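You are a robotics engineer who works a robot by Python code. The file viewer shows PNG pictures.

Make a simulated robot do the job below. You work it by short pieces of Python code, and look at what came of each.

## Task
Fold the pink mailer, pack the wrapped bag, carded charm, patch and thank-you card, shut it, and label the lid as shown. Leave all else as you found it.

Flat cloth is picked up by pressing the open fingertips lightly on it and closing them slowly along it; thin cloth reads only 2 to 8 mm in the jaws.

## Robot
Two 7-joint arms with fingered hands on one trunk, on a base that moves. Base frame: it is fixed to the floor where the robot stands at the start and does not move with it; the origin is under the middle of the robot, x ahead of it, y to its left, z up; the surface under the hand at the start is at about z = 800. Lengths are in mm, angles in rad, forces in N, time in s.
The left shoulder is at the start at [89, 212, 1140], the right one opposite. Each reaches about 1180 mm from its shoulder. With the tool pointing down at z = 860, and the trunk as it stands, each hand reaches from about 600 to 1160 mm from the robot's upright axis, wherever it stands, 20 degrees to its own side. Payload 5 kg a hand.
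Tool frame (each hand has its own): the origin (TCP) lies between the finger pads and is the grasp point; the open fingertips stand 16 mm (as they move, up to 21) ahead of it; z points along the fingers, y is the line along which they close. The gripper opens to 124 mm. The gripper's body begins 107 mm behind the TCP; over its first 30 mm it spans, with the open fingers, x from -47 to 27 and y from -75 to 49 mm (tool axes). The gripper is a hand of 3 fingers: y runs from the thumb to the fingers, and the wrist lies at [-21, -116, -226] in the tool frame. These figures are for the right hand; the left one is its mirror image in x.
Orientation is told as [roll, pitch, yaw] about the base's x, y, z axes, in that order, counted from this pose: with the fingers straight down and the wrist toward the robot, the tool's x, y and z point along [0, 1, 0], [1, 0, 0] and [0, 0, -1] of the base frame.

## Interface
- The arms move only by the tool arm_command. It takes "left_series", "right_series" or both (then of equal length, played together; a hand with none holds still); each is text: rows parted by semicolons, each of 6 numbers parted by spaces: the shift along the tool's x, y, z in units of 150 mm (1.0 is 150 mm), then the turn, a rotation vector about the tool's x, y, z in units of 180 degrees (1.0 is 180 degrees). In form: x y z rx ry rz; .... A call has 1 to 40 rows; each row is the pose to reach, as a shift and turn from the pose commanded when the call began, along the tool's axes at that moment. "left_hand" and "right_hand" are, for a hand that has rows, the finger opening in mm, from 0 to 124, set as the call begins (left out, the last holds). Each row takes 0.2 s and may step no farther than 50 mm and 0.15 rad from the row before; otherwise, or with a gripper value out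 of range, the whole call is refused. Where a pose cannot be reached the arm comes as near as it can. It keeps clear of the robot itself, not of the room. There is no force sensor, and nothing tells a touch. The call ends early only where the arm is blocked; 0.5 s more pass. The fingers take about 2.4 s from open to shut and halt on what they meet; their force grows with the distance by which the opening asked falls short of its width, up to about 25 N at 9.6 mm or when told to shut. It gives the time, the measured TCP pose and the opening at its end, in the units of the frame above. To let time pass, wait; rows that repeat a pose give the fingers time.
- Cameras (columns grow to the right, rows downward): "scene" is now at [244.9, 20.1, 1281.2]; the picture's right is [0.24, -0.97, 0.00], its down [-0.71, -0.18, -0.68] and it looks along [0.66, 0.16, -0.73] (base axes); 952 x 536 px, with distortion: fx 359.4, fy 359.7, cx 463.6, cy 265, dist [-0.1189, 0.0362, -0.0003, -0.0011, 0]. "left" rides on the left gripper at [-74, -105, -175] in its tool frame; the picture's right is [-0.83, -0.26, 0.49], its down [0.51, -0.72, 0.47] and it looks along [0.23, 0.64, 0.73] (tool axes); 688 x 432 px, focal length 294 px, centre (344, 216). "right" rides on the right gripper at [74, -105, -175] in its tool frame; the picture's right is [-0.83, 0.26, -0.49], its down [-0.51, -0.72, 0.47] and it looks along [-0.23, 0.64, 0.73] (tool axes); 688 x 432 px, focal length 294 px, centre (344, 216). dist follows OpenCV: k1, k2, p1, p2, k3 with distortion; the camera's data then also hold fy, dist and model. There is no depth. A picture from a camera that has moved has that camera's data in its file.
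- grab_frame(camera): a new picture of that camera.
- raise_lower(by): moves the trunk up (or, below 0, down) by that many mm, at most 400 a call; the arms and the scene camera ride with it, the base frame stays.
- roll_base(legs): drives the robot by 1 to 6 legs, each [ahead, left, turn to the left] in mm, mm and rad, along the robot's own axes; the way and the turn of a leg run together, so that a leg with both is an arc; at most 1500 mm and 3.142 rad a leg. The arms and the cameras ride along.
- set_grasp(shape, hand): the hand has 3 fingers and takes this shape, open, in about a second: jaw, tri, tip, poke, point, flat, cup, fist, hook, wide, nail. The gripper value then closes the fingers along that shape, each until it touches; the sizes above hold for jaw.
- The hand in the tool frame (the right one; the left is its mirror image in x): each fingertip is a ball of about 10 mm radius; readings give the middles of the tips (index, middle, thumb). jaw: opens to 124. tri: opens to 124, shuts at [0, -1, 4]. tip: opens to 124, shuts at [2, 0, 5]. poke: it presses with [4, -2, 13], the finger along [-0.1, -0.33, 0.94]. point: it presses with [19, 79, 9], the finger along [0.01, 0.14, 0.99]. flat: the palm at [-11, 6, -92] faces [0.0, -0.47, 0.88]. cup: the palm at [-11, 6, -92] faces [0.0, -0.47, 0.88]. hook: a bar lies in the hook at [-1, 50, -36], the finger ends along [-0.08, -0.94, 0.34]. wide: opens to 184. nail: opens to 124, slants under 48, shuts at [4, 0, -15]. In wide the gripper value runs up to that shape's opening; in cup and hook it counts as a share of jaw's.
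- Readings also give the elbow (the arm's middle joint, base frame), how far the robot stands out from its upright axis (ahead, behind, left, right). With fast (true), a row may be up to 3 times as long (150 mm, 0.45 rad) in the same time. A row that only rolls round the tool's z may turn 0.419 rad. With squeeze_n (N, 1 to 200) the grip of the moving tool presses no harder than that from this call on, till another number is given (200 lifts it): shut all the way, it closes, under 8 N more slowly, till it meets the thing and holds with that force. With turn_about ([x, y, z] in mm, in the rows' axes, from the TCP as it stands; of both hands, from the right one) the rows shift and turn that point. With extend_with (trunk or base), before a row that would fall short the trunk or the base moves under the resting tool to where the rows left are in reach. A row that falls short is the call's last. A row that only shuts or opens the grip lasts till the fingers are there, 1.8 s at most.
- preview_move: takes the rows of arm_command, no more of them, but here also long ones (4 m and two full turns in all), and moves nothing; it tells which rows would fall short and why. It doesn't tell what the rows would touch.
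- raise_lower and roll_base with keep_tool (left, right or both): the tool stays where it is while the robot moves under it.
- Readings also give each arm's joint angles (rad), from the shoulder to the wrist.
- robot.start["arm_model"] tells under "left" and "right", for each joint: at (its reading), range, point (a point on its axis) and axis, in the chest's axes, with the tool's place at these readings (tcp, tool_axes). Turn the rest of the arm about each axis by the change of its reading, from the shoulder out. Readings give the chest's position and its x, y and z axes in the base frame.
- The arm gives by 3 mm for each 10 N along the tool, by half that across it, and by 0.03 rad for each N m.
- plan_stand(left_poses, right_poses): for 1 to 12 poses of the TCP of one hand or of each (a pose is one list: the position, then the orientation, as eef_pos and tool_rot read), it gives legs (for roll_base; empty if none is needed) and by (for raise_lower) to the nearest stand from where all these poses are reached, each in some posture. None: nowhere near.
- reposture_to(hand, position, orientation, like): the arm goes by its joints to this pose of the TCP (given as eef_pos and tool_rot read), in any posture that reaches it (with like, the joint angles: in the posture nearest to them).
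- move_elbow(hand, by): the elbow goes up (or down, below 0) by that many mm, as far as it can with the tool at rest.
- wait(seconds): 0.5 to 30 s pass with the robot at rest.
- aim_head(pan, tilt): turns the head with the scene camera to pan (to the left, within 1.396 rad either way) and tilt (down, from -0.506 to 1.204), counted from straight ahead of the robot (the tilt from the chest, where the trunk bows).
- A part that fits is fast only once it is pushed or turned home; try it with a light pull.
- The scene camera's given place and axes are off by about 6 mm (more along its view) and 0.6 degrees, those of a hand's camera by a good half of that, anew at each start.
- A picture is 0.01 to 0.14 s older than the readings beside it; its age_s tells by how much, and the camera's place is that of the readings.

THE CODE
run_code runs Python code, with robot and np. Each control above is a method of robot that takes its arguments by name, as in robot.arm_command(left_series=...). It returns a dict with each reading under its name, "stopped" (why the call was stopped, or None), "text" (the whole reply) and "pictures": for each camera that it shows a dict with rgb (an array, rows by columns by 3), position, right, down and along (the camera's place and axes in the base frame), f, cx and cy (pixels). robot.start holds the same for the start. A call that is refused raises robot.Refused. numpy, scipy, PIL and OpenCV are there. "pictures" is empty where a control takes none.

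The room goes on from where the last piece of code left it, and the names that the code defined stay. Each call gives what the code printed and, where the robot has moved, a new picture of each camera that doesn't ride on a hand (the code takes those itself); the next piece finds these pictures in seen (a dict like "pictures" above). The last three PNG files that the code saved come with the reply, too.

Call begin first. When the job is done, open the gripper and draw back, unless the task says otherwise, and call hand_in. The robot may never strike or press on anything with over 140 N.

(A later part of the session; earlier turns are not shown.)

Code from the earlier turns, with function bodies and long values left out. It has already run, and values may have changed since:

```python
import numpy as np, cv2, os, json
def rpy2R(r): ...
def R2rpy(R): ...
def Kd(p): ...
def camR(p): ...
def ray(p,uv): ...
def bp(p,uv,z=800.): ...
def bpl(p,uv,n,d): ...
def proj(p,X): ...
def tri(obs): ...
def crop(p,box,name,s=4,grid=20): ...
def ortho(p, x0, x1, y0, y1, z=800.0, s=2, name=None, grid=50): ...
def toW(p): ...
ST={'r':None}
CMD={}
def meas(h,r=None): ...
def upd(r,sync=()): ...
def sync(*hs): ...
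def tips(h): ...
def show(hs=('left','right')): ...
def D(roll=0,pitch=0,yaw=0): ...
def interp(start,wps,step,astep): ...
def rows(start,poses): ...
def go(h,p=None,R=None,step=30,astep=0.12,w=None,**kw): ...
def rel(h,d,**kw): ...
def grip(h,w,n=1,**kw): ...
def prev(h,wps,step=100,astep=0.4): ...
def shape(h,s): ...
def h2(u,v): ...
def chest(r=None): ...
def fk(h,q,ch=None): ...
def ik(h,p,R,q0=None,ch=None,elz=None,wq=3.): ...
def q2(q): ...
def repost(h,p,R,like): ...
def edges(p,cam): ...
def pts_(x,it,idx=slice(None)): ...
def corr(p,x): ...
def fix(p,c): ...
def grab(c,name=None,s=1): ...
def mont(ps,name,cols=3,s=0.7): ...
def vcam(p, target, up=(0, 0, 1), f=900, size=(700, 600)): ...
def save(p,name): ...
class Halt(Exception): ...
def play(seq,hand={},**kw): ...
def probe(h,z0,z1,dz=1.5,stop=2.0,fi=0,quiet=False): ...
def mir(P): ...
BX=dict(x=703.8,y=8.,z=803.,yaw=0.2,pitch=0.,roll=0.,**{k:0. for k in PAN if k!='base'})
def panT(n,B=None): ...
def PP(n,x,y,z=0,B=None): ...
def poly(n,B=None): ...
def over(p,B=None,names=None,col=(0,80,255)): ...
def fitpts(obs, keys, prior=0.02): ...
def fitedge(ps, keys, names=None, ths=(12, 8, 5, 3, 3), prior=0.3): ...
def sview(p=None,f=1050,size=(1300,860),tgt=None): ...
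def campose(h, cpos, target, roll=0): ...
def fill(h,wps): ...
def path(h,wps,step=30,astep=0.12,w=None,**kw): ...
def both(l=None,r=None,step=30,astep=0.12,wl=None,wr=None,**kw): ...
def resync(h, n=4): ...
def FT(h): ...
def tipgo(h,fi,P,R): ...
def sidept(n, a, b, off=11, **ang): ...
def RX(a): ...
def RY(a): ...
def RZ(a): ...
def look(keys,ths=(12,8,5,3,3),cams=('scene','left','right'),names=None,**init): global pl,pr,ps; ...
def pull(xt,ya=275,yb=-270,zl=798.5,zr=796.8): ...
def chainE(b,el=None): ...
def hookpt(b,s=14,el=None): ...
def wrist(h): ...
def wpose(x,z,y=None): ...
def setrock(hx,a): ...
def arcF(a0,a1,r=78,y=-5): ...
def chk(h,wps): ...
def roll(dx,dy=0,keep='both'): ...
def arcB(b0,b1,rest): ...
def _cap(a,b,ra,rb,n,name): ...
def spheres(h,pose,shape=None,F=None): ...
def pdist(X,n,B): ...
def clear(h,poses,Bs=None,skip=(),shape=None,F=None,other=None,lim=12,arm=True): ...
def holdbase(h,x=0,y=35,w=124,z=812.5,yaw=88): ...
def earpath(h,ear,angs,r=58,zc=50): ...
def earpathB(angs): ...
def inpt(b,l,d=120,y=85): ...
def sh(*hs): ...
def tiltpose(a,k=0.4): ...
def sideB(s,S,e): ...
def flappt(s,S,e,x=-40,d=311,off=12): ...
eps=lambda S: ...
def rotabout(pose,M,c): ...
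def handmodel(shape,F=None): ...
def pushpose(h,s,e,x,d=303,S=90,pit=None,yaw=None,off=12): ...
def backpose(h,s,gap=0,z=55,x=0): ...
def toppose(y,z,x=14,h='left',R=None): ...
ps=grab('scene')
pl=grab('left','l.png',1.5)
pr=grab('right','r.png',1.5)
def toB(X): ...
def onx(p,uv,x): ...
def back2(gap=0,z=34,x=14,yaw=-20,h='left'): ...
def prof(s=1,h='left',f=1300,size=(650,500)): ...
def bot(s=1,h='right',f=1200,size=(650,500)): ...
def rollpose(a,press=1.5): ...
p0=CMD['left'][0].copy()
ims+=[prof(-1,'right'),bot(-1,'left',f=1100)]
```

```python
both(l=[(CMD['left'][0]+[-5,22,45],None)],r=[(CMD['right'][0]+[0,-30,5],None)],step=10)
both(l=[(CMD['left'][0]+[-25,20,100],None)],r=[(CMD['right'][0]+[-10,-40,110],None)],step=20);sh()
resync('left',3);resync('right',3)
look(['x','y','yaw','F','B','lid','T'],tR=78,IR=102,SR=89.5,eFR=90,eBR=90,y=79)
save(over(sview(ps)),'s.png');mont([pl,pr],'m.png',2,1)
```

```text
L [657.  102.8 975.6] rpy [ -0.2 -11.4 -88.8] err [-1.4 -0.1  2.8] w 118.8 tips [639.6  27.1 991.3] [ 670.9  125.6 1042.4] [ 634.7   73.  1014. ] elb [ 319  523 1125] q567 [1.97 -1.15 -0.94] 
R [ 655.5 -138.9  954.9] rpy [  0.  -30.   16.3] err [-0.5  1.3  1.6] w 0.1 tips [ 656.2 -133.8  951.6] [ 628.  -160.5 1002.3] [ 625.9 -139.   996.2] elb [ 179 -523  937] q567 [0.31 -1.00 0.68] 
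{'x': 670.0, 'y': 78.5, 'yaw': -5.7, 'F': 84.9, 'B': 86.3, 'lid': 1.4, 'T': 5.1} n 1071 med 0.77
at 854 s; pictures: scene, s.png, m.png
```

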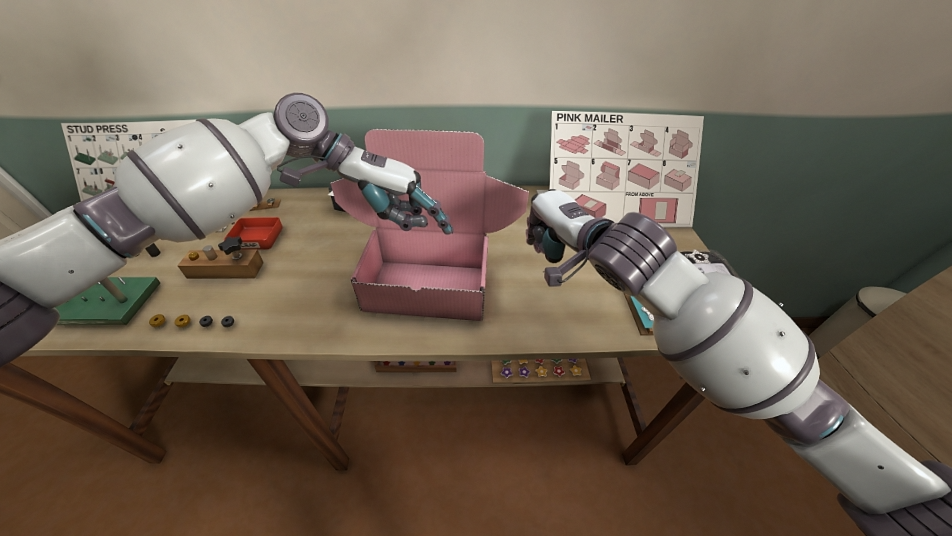

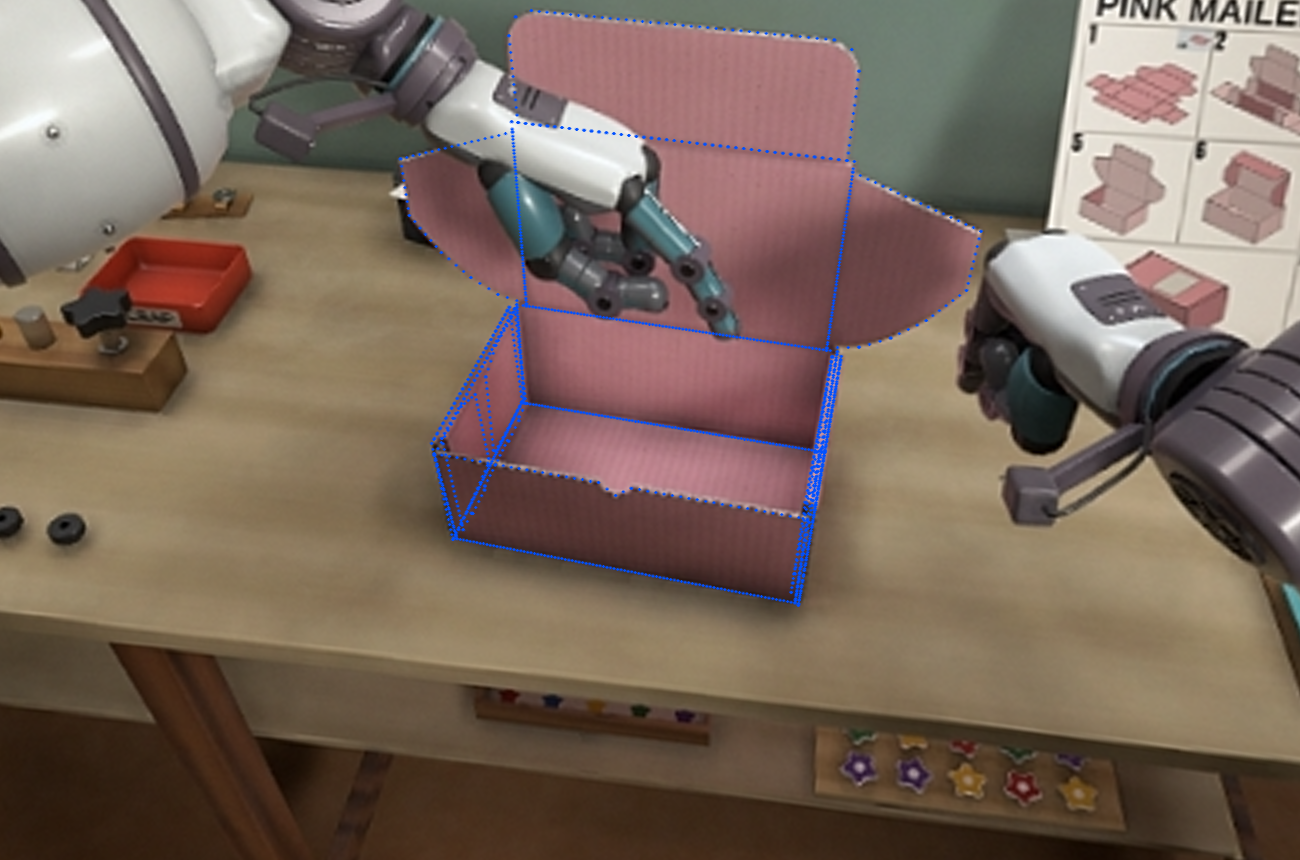

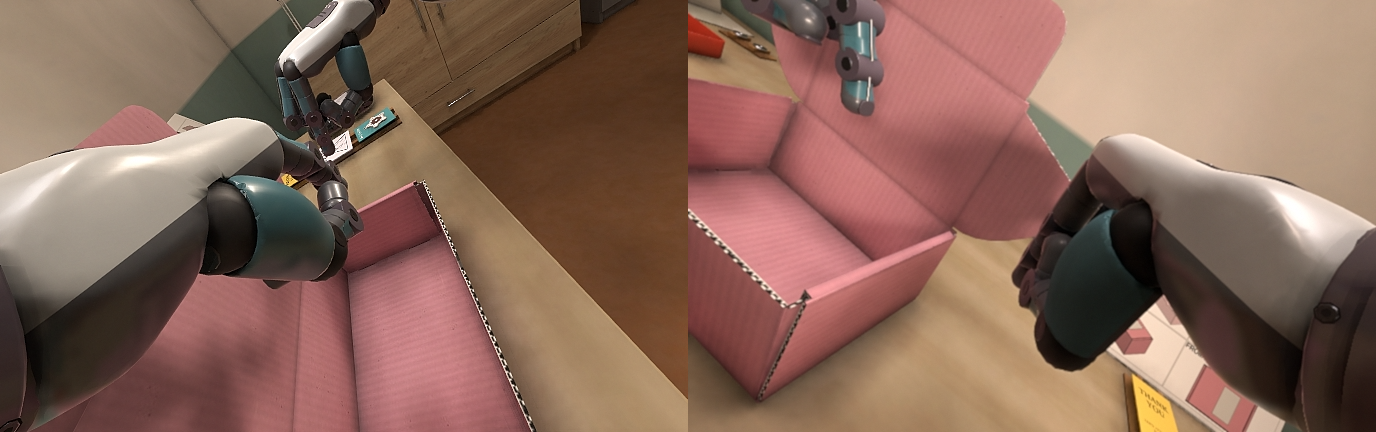

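```python
wl=[([600,230,1010],D(0,-20,-55)),([560,300,1020],D(0,-30,-30))]
wr=[([640,-300,1010],D(0,-15,10)),([690,-420,1010],D(0,0,0))]
chk('left',wl);chk('right',wr)
both(wl,wr,step=30);shape('right','jaw');sh()
V=[grab('right')]
S1=grab('scene')
for p_,R_ in (([700,-560,1010],D(0,0,0)),([800,-540,1010],D(0,5,10))):
    chk('right',[(p_,R_)]);go('right',p_,R_);V.append(grab('right'))
sh('right')
mont(V+[vcam(S1,[680,-500,830],f=1200,size=(688,432))],'a.png',2,1)
```

```text
L [ 560.8  299.8 1018.8] rpy [ -0.1 -29.9 -29.9] err [ 0.8 -0.2 -1.2] w 118.8 tips [ 610.3  250.2 1057.3] [ 531.   333.4 1075.1] [ 562.9  272.1 1064.5] elb [  34  687 1215] q567 [0.85 -0.34 0.62] 
R [ 686.6 -420.2 1013.5] rpy [ 0.2 -0.2  0.2] err [-3.4 -0.2  3.5] w 111.2 tips [ 753.5 -411.9 1009.1] [ 747.8 -434.8 1008.2] [ 620.1 -419.7 1010.4] elb [ 191 -605 1071] q567 [0.94 -1.40 0.45] 
R [ 801.1 -539.  1011.1] rpy [ 0.1  5.3 10. ] err [1.1 1.  1.1] w 118.6 tips [ 869.1 -517.6  999.7] [ 873.5 -541.5  999.6] [ 728.2 -551.9 1016.2] elb [ 289 -546 1109] q567 [1.06 -1.39 -0.17]
at 861 s; pictures: scene, a.png
```

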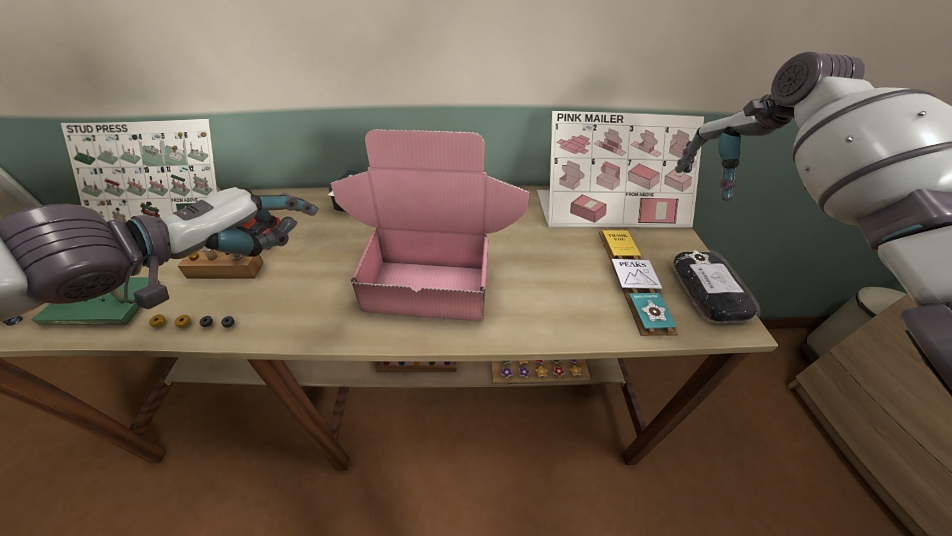

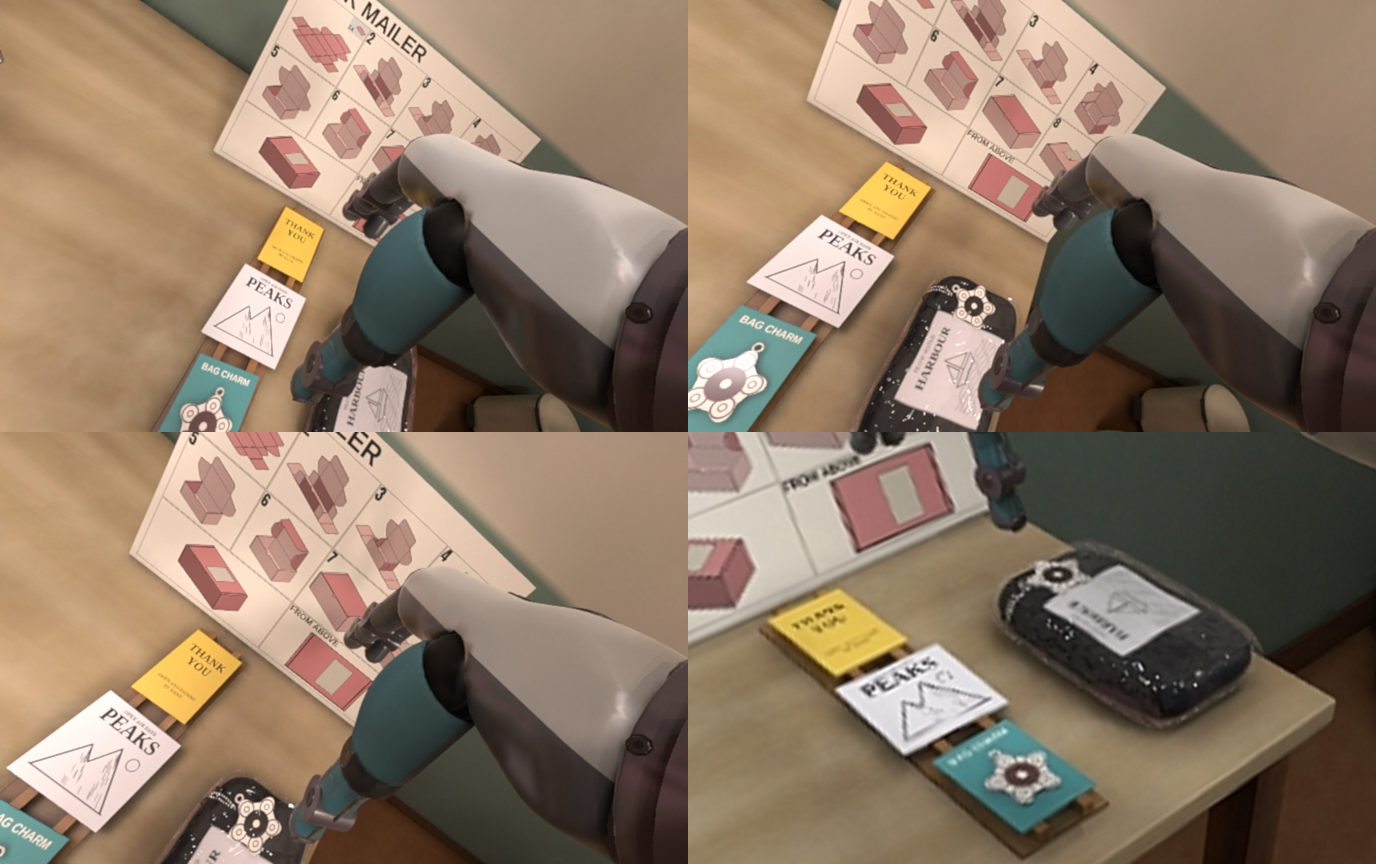

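```python
S2=grab('scene')
print(bp(S2,[(790,386),(905,505),(950,520)],0), bp(S2,[(777,345),(690,228)],800))
print(ST['r']['robot x, y, heading'],[ (k,ST['r'][k]) for k in ST['r'] if 'stands' in k])
upd(robot.aim_head(pan=-1.0,tilt=0.5));S3=grab('scene','a.png');upd(robot.aim_head(pan=-0.35,tilt=0.75))
```

```text
[[  808.1 -1466.5     0. ]
 [  377.  -1541.2     0. ]
 [  349.9 -1632.8     0. ]] [[ 503.2 -656.8  800. ]
 [ 901.9 -653.1  800. ]]
[-97.0, -32.8, 0.303] [('stands out', [1004.0, 260.0, 770.0, 654.0])]
at 864 s; pictures: scene, a.png
```

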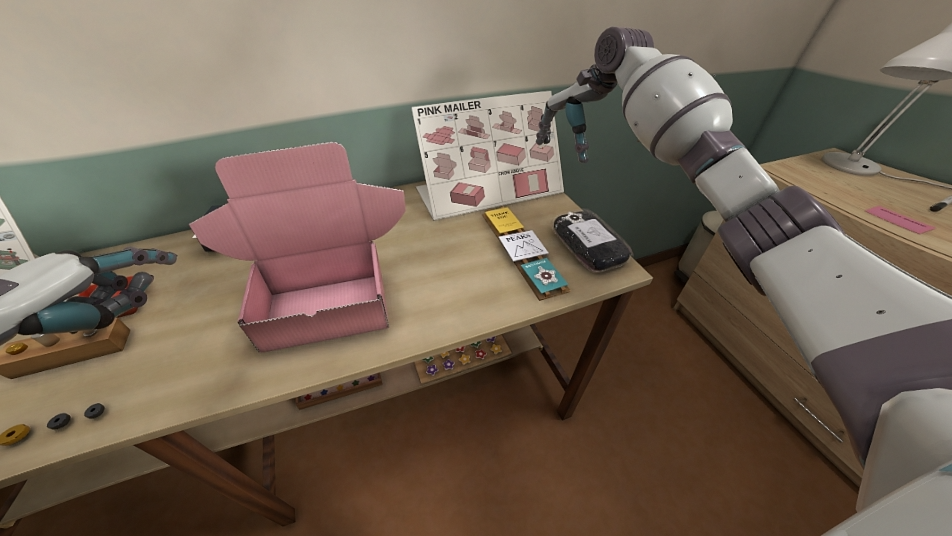

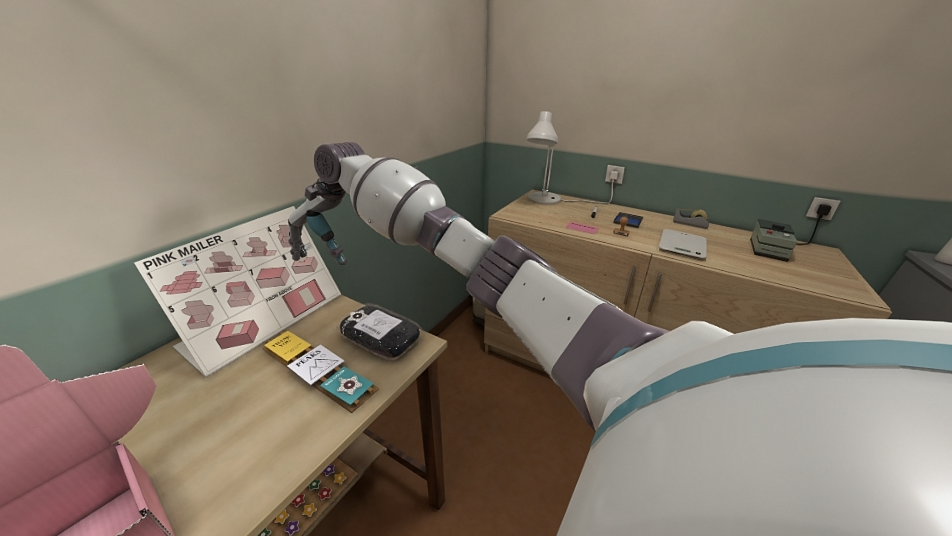

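```python
roll(0,-180);resync('left',2);resync('right',2)
V=[]
for p_,R_ in (([640,-690,990],D(0,5,0)),([560,-680,900],D(0,-15,0)),([520,-520,900],D(0,-20,0)),([640,-520,960],D(0,10,0))):
    chk('right',[(p_,R_)]);clear('right',interp(CMD['right'],[(np.array(p_),R_)],30,.3),lim=20);go('right',p_,R_);V.append(grab('right'));sh('right')
mont(V,'a.png',2,1)
```

```text
base [-100. -184.    0.] 0.304 None
right clear: ok of 8
R [ 639.8 -690.1  991. ] rpy [ 0.1  5.1 -0. ] err [-0.2 -0.1  1. ] w 118.6 tips [ 710.6 -680.9  979.9] [ 710.7 -705.2  979.8] [ 565.7 -690.1  995.8] elb [ 139 -820 1090] q567 [1.08 -1.38 0.34] 
right clear: ok of 5
R [ 558.5 -677.3  900.6] rpy [  0.2 -15.   -0.1] err [-1.5  2.7  0.6] w 118.6 tips [ 628.8 -668.1  914.4] [ 628.9 -692.4  914.4] [ 487.3 -677.2  879.7] elb [   2 -871 1220] q567 [0.62 -0.58 1.02] 
right clear: ok of 6
R [ 519.4 -519.1  901.2] rpy [  0.1 -19.9   0. ] err [-0.6  0.9  1.2] w 118.6 tips [ 588.2 -509.9  921.1] [ 588.4 -534.2  921.1] [ 450.3 -519.1  874.2] elb [  17 -847 1084] q567 [0.30 -0.98 1.11] 
right clear: ok of 5
R [ 638.7 -519.4  959.2] rpy [ 0.3 10.3  0.2] err [-1.3  0.6 -0.8] w 118.6 tips [ 708.2 -510.   941.7] [ 708.3 -534.3  941.6] [ 565.4 -519.6  970.7] elb [ 214 -754 1032] q567 [0.91 -1.61 0.56]
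at 877 s; pictures: scene, a.png
```

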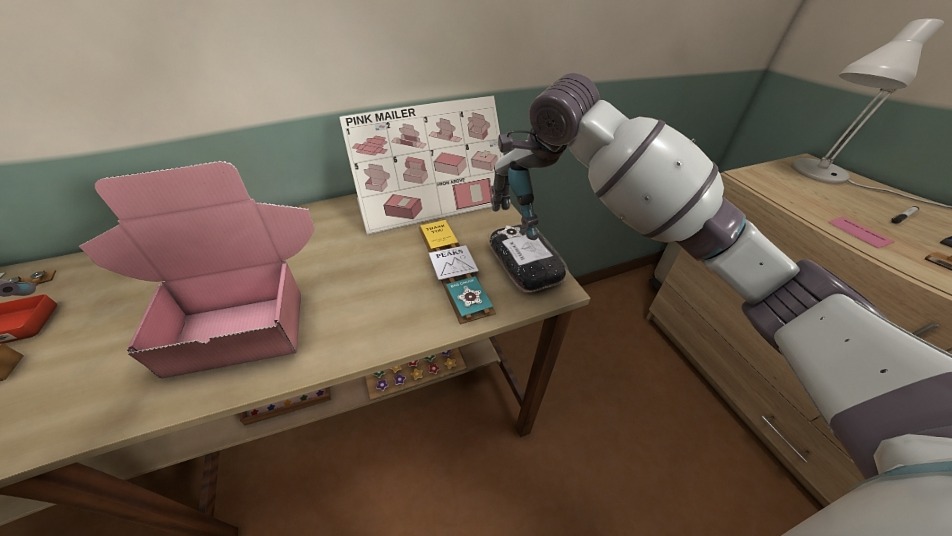

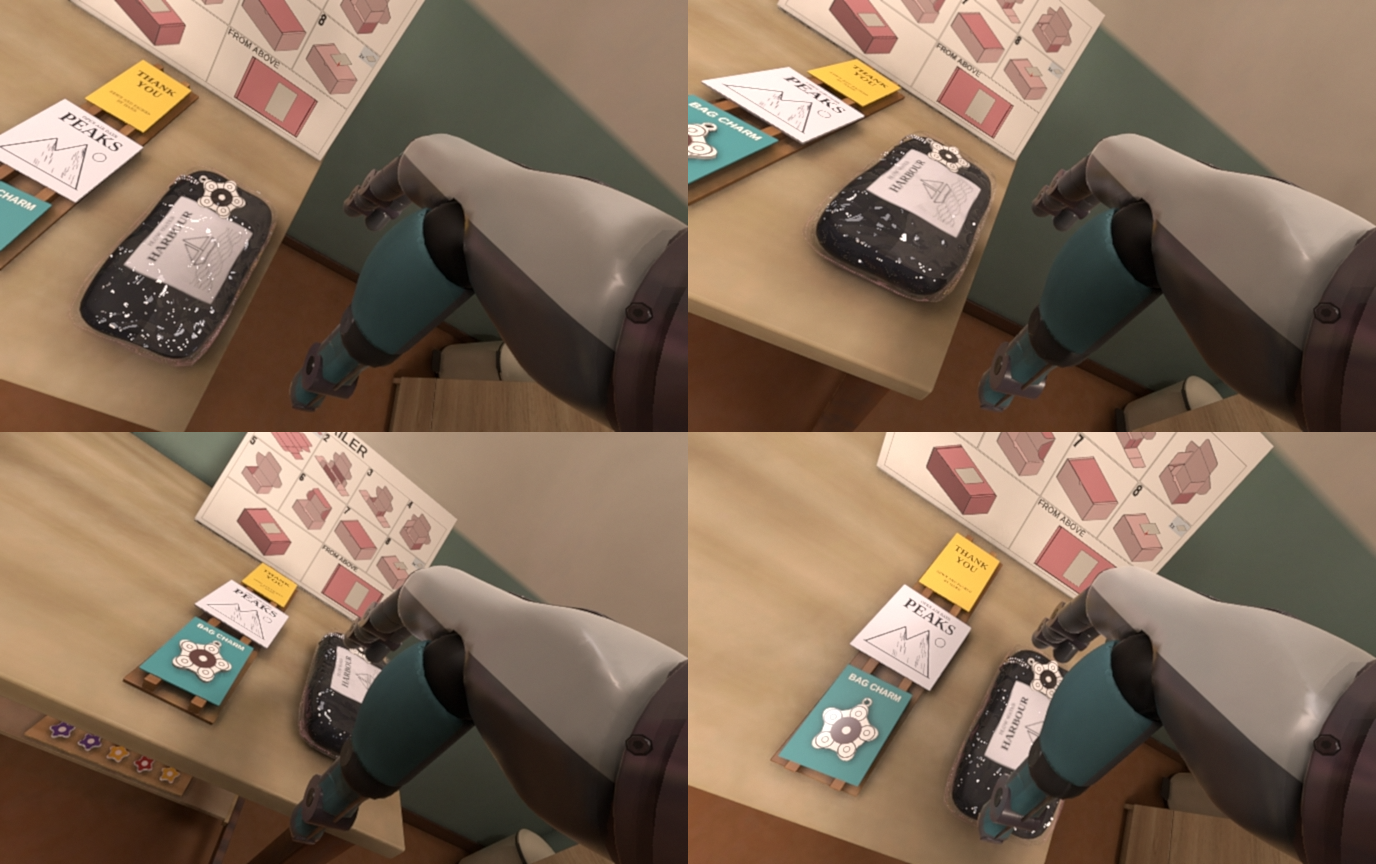

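```python
A=[(184,196),(247,228),(210,304),(125,268)];Bq=[(224,149),(292,178),(267,235),(180,191)]
for a,b in zip(A,Bq): print(tri([(V[0],a),(V[1],b)]))
print('cards')
for nm,o in {'y fl':[(V[0],(143,60)),(V[3],(269,101))],'y fr':[(V[0],(192,91)),(V[3],(311,126))],'y nr':[(V[0],(143,133)),(V[3],(279,180))],'y nl':[(V[0],(86,96)),(V[3],(231,151))],
 'p fl':[(V[0],(65,99)),(V[3],(215,152)),(V[1],(44,67))],'p fr':[(V[0],(142,148)),(V[3],(283,194)),(V[1],(176,117))],'p nr':[(V[0],(82,203)),(V[3],(242,259)),(V[1],(112,142))],
 'c fl':[(V[2],(193,185)),(V[3],(163,231))],'c fr':[(V[2],(254,214)),(V[3],(225,268))],'c nr':[(V[2],(216,276)),(V[3],(168,356))],'c nl':[(V[2],(138,236)),(V[3],(92,315))]}.items(): print(nm,tri(o))
a=ortho(V[0],530,830,-670,-480,z=835,s=2.2);b=ortho(V[1],530,830,-670,-480,z=835,s=2.2);c=ortho(toW(seen['scene']),530,830,-670,-480,z=835,s=2.2)
mont([a,b,c],'a.png',3,1)
mont([vcam(V[2],[560,-410,815],f=1400,size=(700,500)),vcam(V[1],[580,-580,825],f=900,size=(700,500)),vcam(V[1],[700,-430,815],f=1200,size=(700,500)),vcam(V[0],[800,-420,815],f=1400,size=(700,500))],'b.png',2,1)
```

```text
(array([ 704.4, -533.5,  843.9]), [0.5, 0.5])
(array([ 698. , -611.6,  862.8]), [1.6, 1.6])
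(array([ 612.7, -618.5,  849.7]), [0.6, 0.6])
(array([ 610.7, -536.1,  847.6]), [1.4, 1.5])
cards
y fl (array([ 862.5, -375.7,  821.3]), [0.4, 0.4])
y fr (array([ 871.3, -441.7,  814.4]), [1.7, 1.6])
y nr (array([ 765. , -442.9,  816.7]), [0.1, 0.1])
y nl (array([ 762.8, -377. ,  824.5]), [1.7, 1.6])
p fl (array([ 751.3, -343.7,  798. ]), [12.6, 15.3, 35.1])
p fr (array([ 748. , -456.6,  817.4]), [2.7, 1.4, 2.2])
p nr (array([ 653.9, -453.6,  817.9]), [3.0, 1.0, 2.4])
c fl (array([ 642. , -368.2,  814.6]), [2.4, 2.6])
c fr (array([ 634.2, -440.4,  827.2]), [2.4, 2.6])
c nr (array([ 544. , -439.8,  816.2]), [1.0, 0.9])
c nl (array([ 550.8, -366.7,  810.1]), [0.3, 0.3])
at 877 s; pictures: a.png, b.png
```

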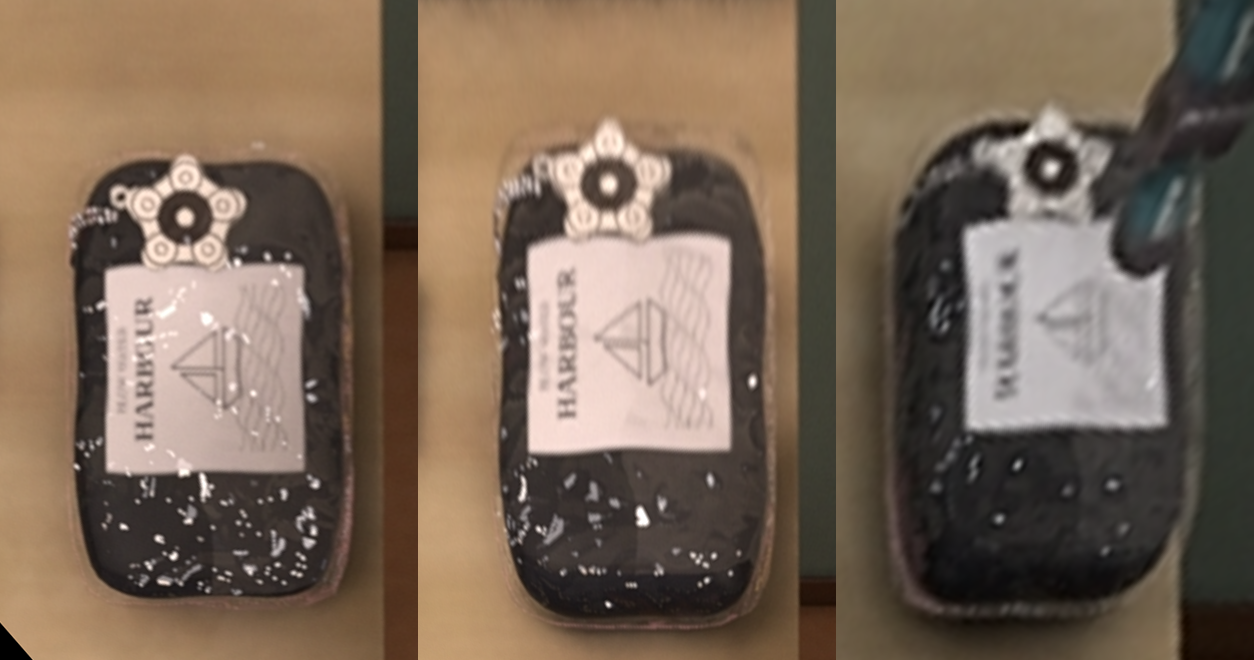

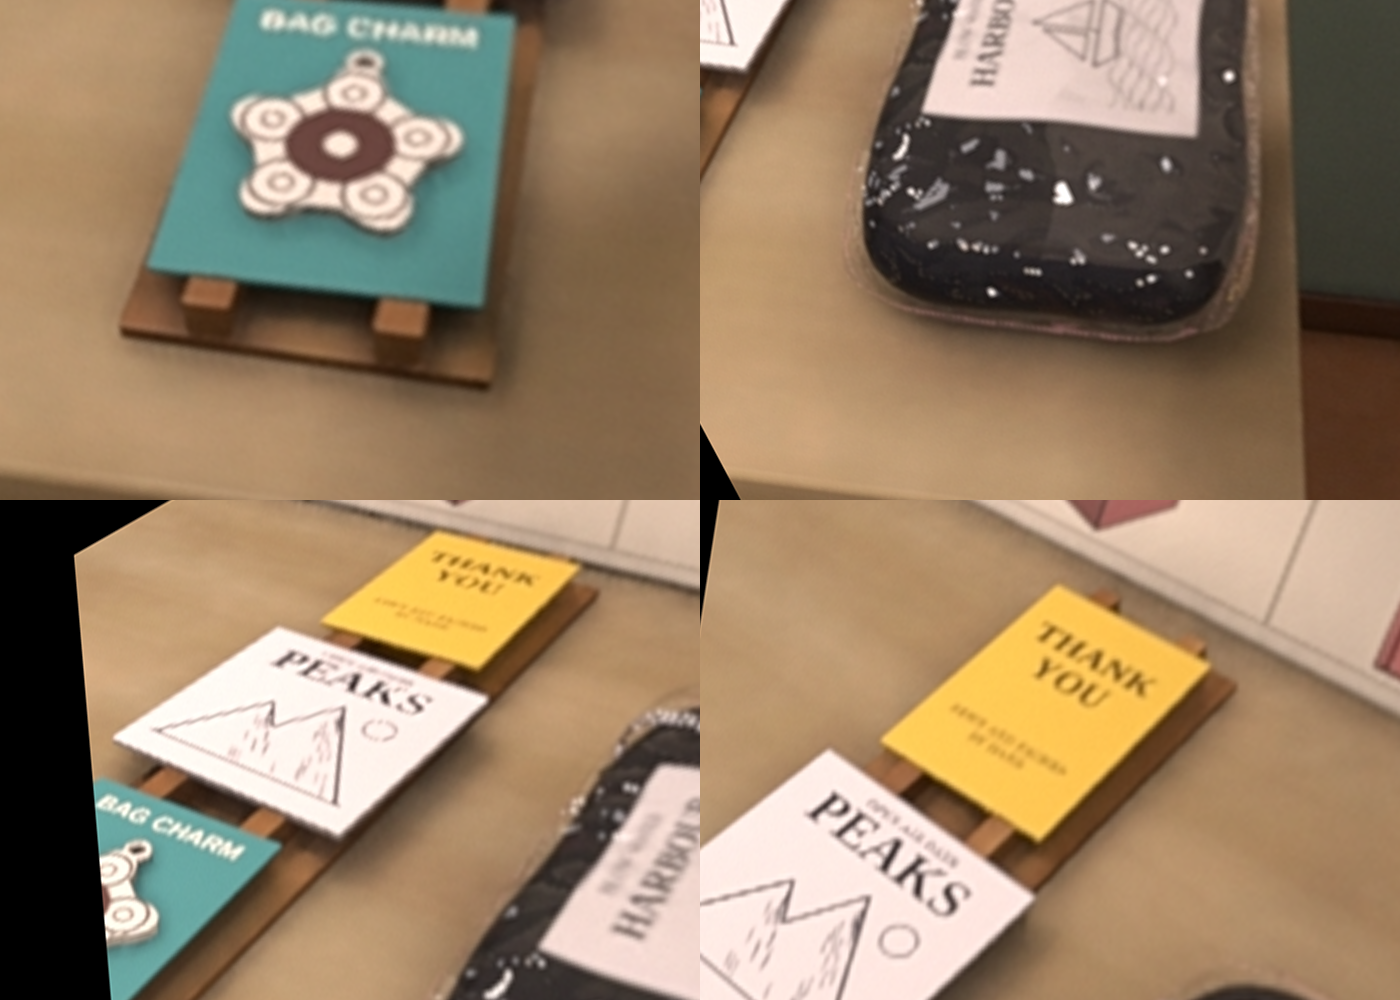

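```python
Rg=D(0,0,90)
wp=[([659,-577,960],Rg)];chk('right',wp);path('right',wp,step=30,astep=0.14)
shape('right','wide');print(FT('right'),ST['r']['right_width'])
for w in (120,135,160):
    grip('right',w,2);print(w,ST['r']['right_width'],*FT('right'))
resync('right',3);go('right',[659,-577,900],Rg);sh('right')
ps=grab('scene');pr=grab('right')
mont([vcam(ps,[659,-577,860],f=1300,size=(688,520)),pr],'a.png',2,1)
```

```text
[[   9.2   99.2  -16.6]
 [ -16.4  101.2  -16.8]
 [  -0.6 -102.6  -18.1]] 177.0
120 115.9 [ 8.5 69.   5. ] [-14.9  69.7   5.2] [ -0.1 -70.9   4.1]
135 131.4 [ 7.8 75.1  1.9] [-15.   77.1   2. ] [  0.1 -77.5  -0.5]
160 159.7 [ 8.1 89.4 -8.2] [-15.9  88.7  -6.6] [ -1.8 -91.1  -8.6]
R [ 659.4 -575.   901. ] rpy [ 0.1 -0.1 89.8] err [0.4 2.  1. ] w 159.3 tips [ 651.6 -485.6  909.3] [ 675.6 -486.3  907.7] [ 658.9 -664.4  909.7] elb [ 248 -727 1035] q567 [1.61 -1.68 -1.29]
at 888 s; pictures: scene, a.png
```

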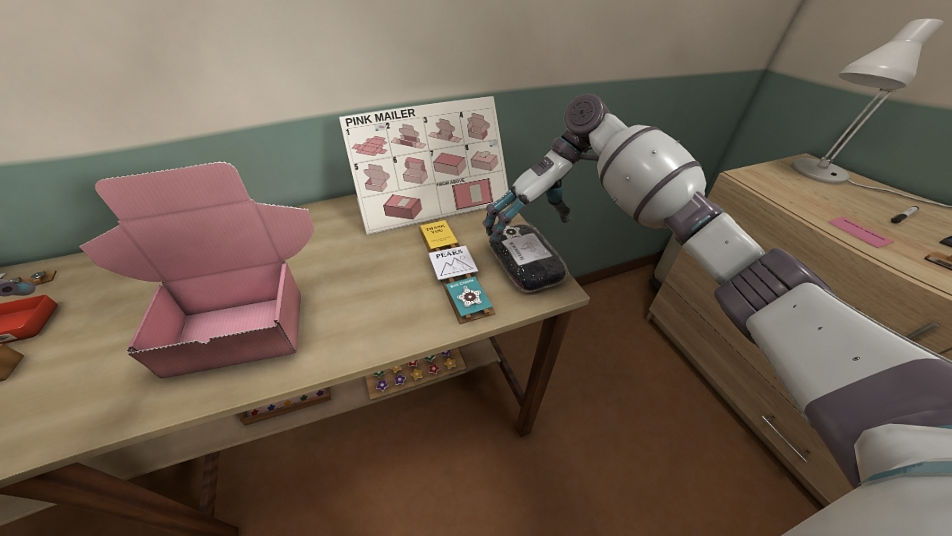

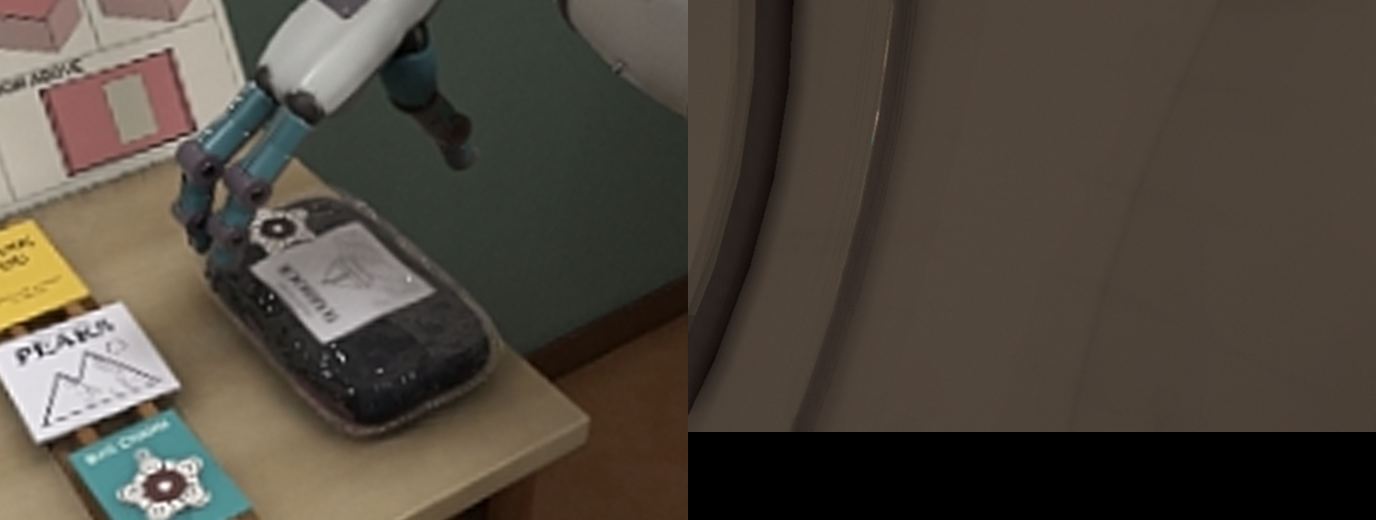

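```python
go('right',[659,-578,833],Rg,step=14,w=152);sh('right')
grip('right',100,3,squeeze_n=18);sh('right');print(FT('right'))
ps=grab('scene');save(vcam(ps,[659,-577,850],f=1600,size=(800,600)),'a.png')
```

```text
R [ 658.8 -576.8  832.4] rpy [ 0.1 -0.1 89.8] err [-0.2  1.2 -0.6] w 153.5 tips [ 650.7 -493.3  836.4] [ 675.2 -490.7  837.1] [ 658.4 -658.5  837.3] elb [ 241 -720 1012] q567 [1.58 -1.62 -1.37] 
R [ 658.7 -576.6  835.6] rpy [ 0.1 -0.1 89.8] err [-0.3  1.4  2.6] w 121.3 tips [ 649.8 -507.   831.3] [ 674.4 -507.1  830.8] [ 658.8 -650.9  833.3] elb [ 241 -720 1012] q567 [1.58 -1.62 -1.37] 
[[  9.1  69.6   4.4]
 [-15.5  69.6   4.9]
 [ -0.3 -74.3   2.2]]
at 891 s; pictures: scene, a.png
```

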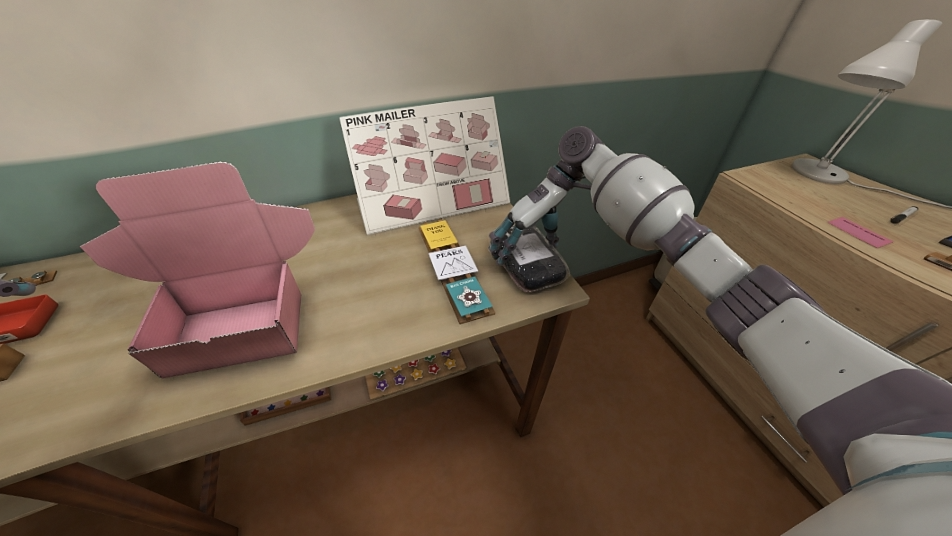

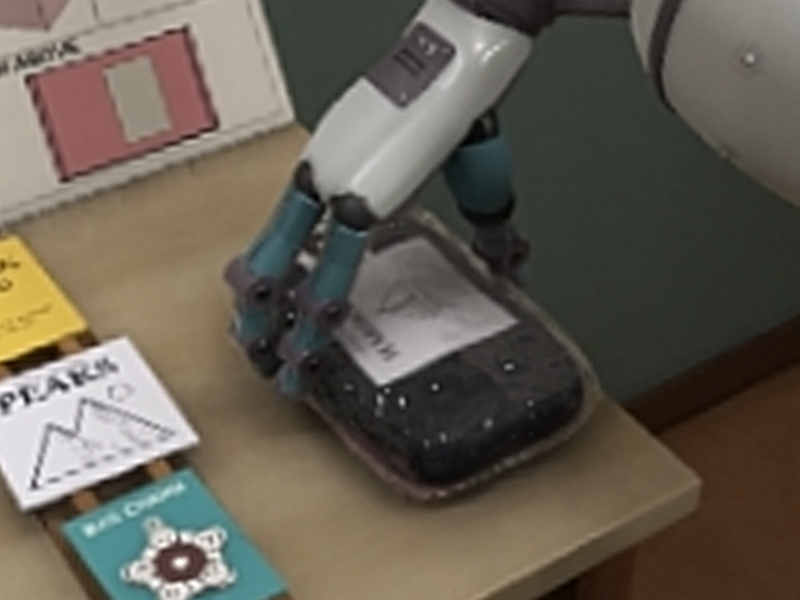

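```python
grip('right',100,1,squeeze_n=25);print(ST['r']['right_width'])
rel('right',[0,0,30],step=8);sh('right');print(*FT('right'))
ps=grab('scene');v1=vcam(ps,[659,-577,860],f=1500,size=(700,500))
rel('right',[0,0,110],step=20);sh('right')
ps=grab('scene');v2=vcam(ps,[659,-577,940],f=1500,size=(700,500))
mont([v1,v2],'a.png',2,1)
Rb_=D(0,0,BX['yaw'])
wp=[([630,-400,990],D(0,0,50)),([600,-200,990],D(0,0,10)),(PP('base',-60,-10,180),Rb_),(PP('base',-15,0,150),Rb_),(PP('base',0,0,70),Rb_)]
print(prev('right',wp))
```

```text
121.7
R [ 658.6 -576.7  864.1] rpy [-0.  -0.1 89.8] err [-0.4  1.3  1.1] w 120.4 tips [ 649.9 -507.3  860.4] [ 674.  -506.2  860.1] [ 658.7 -649.   861.7] elb [ 246 -725 1019] q567 [1.59 -1.65 -1.33] 
[ 8.9 69.4  3.8] [-15.2  70.5   4.1] [ -0.3 -72.3   2.3]
R [ 660.1 -578.1  972.2] rpy [ 0.1 -0.1 89.8] err [ 1.1 -0.1 -0.8] w 121.5 tips [ 652.6 -507.9  968.1] [ 675.5 -507.7  968.2] [ 658.8 -648.6  968.7] elb [ 263 -733 1058] q567 [1.64 -1.76 -1.22] 
every row is in reach
right fingertips at the last pose, as now bent (base frame): [[680.0, 302.0, 870.0], [685.0, 279.0, 868.0], [543.0, 266.0, 870.0]]
at 895 s; pictures: scene, a.png
```

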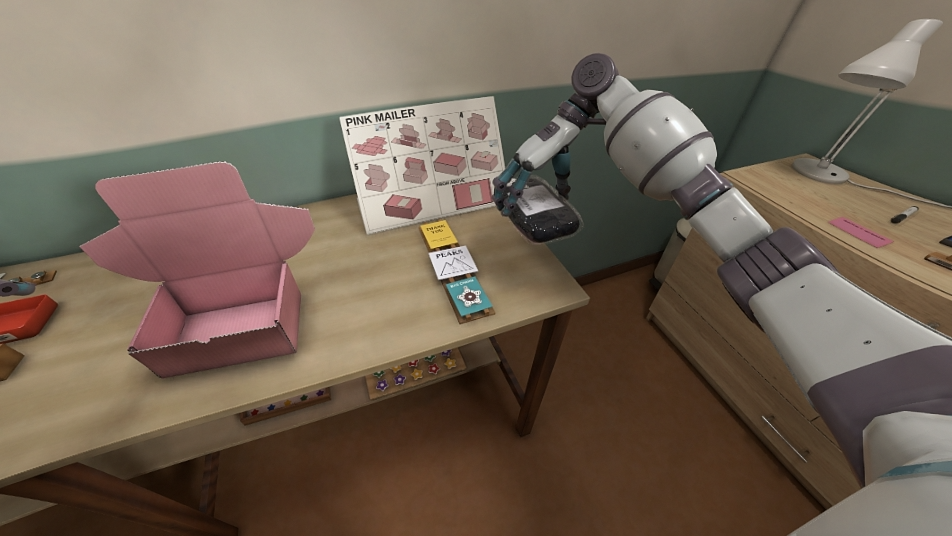

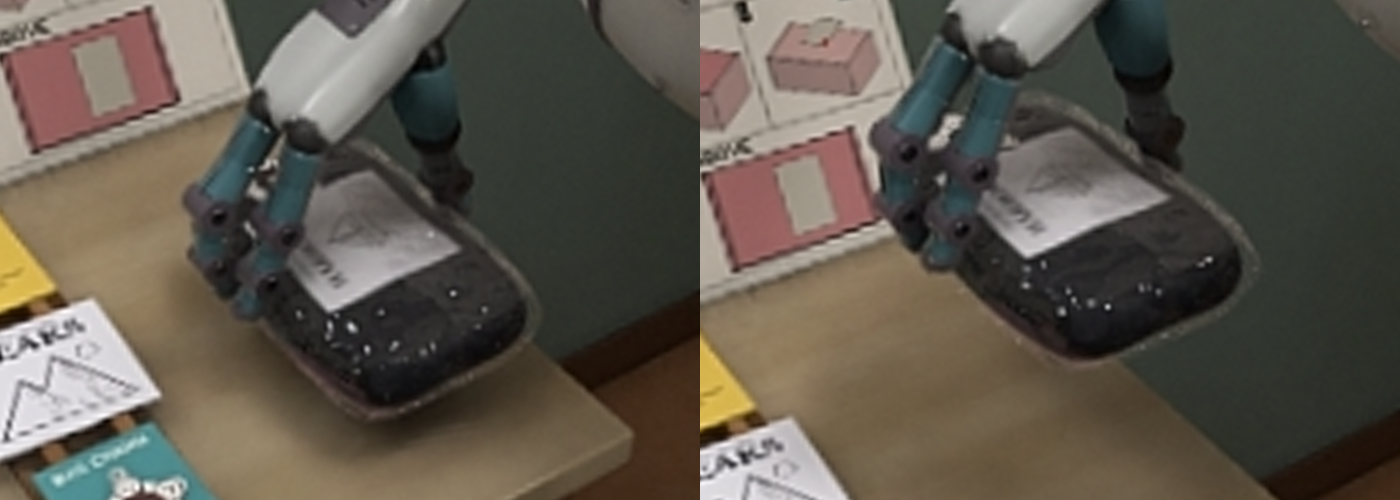

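```python
shape('left','poke')
wl=[([660,300,950],D(0,-28,-65))];chk('left',wl)
clear('left',interp(CMD['left'],wl,20,.2),lim=20)
path('left',wl,step=25)
path('right',wp[:3],step=22,astep=0.08);upd(robot.aim_head(pan=0.3,tilt=0.8));resync('right',2);resync('left',2);sh()
look(['x','y','yaw','F','B','lid'])
mont([over(vcam(ps,[650,78,900],f=1000)),pl,pr],'a.png',2,1)
```

```text
left clear: ok of 7
L [660.6 300.8 949.2] rpy [  0.  -28.  -65.1] err [0. 0. 0.] w 0.0 tips [657.  295.3 946.8] [659.8 333.1 997.2] [641.5 322.3 991.7] elb [ 158  464 1164] q567 [2.63 -1.10 -1.53] 
R [608.2  73.9 983.6] rpy [ 0.2  0.  -5.3] err [0. 0. 0.] w 119.2 tips [679.3  74.8 980.2] [677.3  52.8 978.6] [538.8  79.2 981.3] elb [ 432 -366 1102] q567 [0.59 -1.80 1.44] 
{'x': 669.8, 'y': 76.4, 'yaw': -5.7, 'F': 86.4, 'B': 87.1, 'lid': 1.8} n 660 med 0.82
at 907 s; pictures: scene, a.png
```

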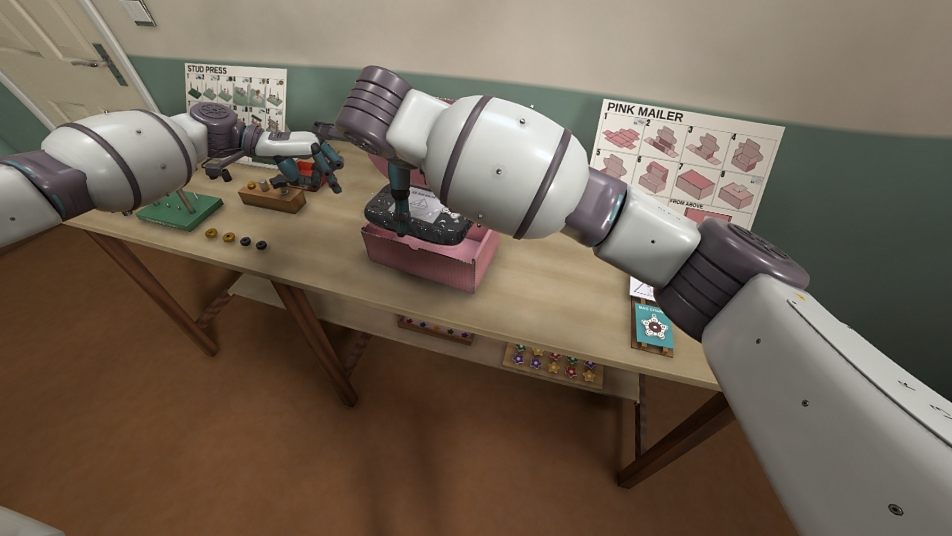

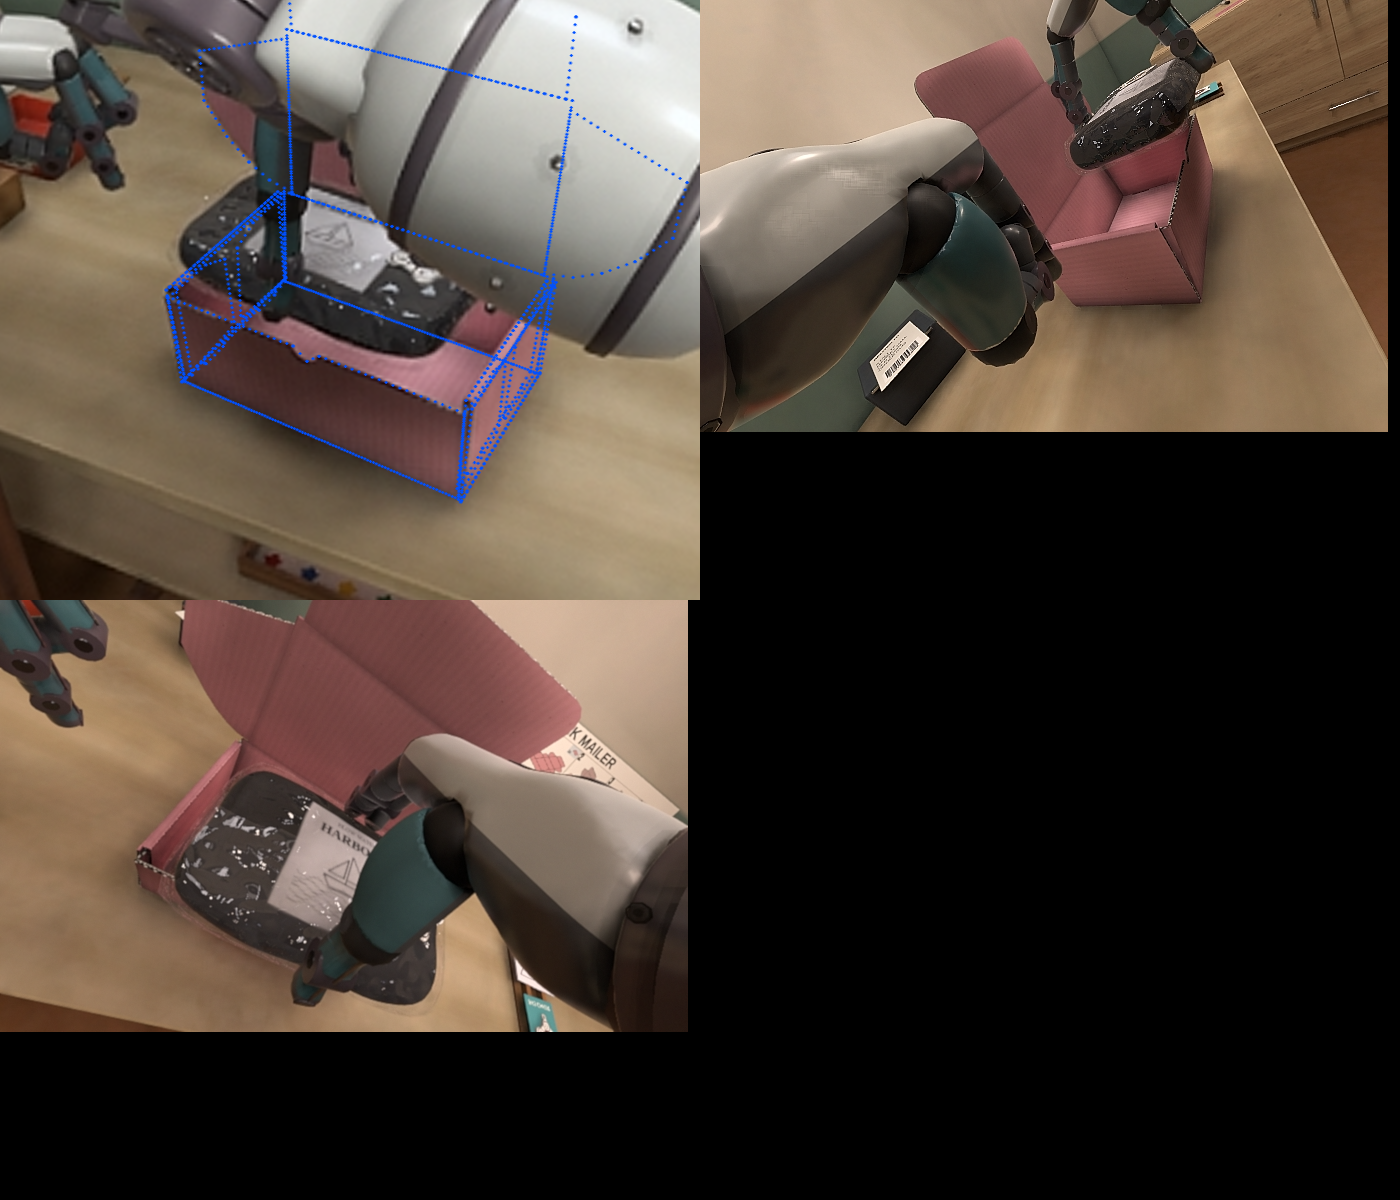

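```python
c=meas('right')[0]
o=ortho(pr,c[0]-100,c[0]+100,c[1]-140,c[1]+140,z=c[2]-8,s=2.5)
Rb_=D(0,0,BX['yaw'])
path('right',[(PP('base',-14,0,160),Rb_),(PP('base',-4,0,120),Rb_)],step=12);sh('right')
look(None)
mont([o,vcam(pl,PP('base',0,0,105),f=1000,size=(700,500)),over(pr),vcam(ps,PP('base',0,0,95),f=1400,size=(700,500))],'a.png',2,1)
print(c,[toB(t) for t in tips('right')])
```

```text
R [666.4  77.9 921.1] rpy [ 0.1 -0.1 -5.8] err [ 0.6  1.1 -1.2] w 119.2 tips [737.5  78.2 917.8] [735.3  56.2 916.2] [597.1  83.8 918.7] elb [ 424 -353 1085] q567 [0.54 -1.64 1.38] 
[608.2  73.9 983.6] [array([ 67.2,   8.5, 115.5]), array([ 67.2, -13.6, 113.9]), array([-73.1,   0.1, 116.4])]
at 910 s; pictures: scene, a.png
```

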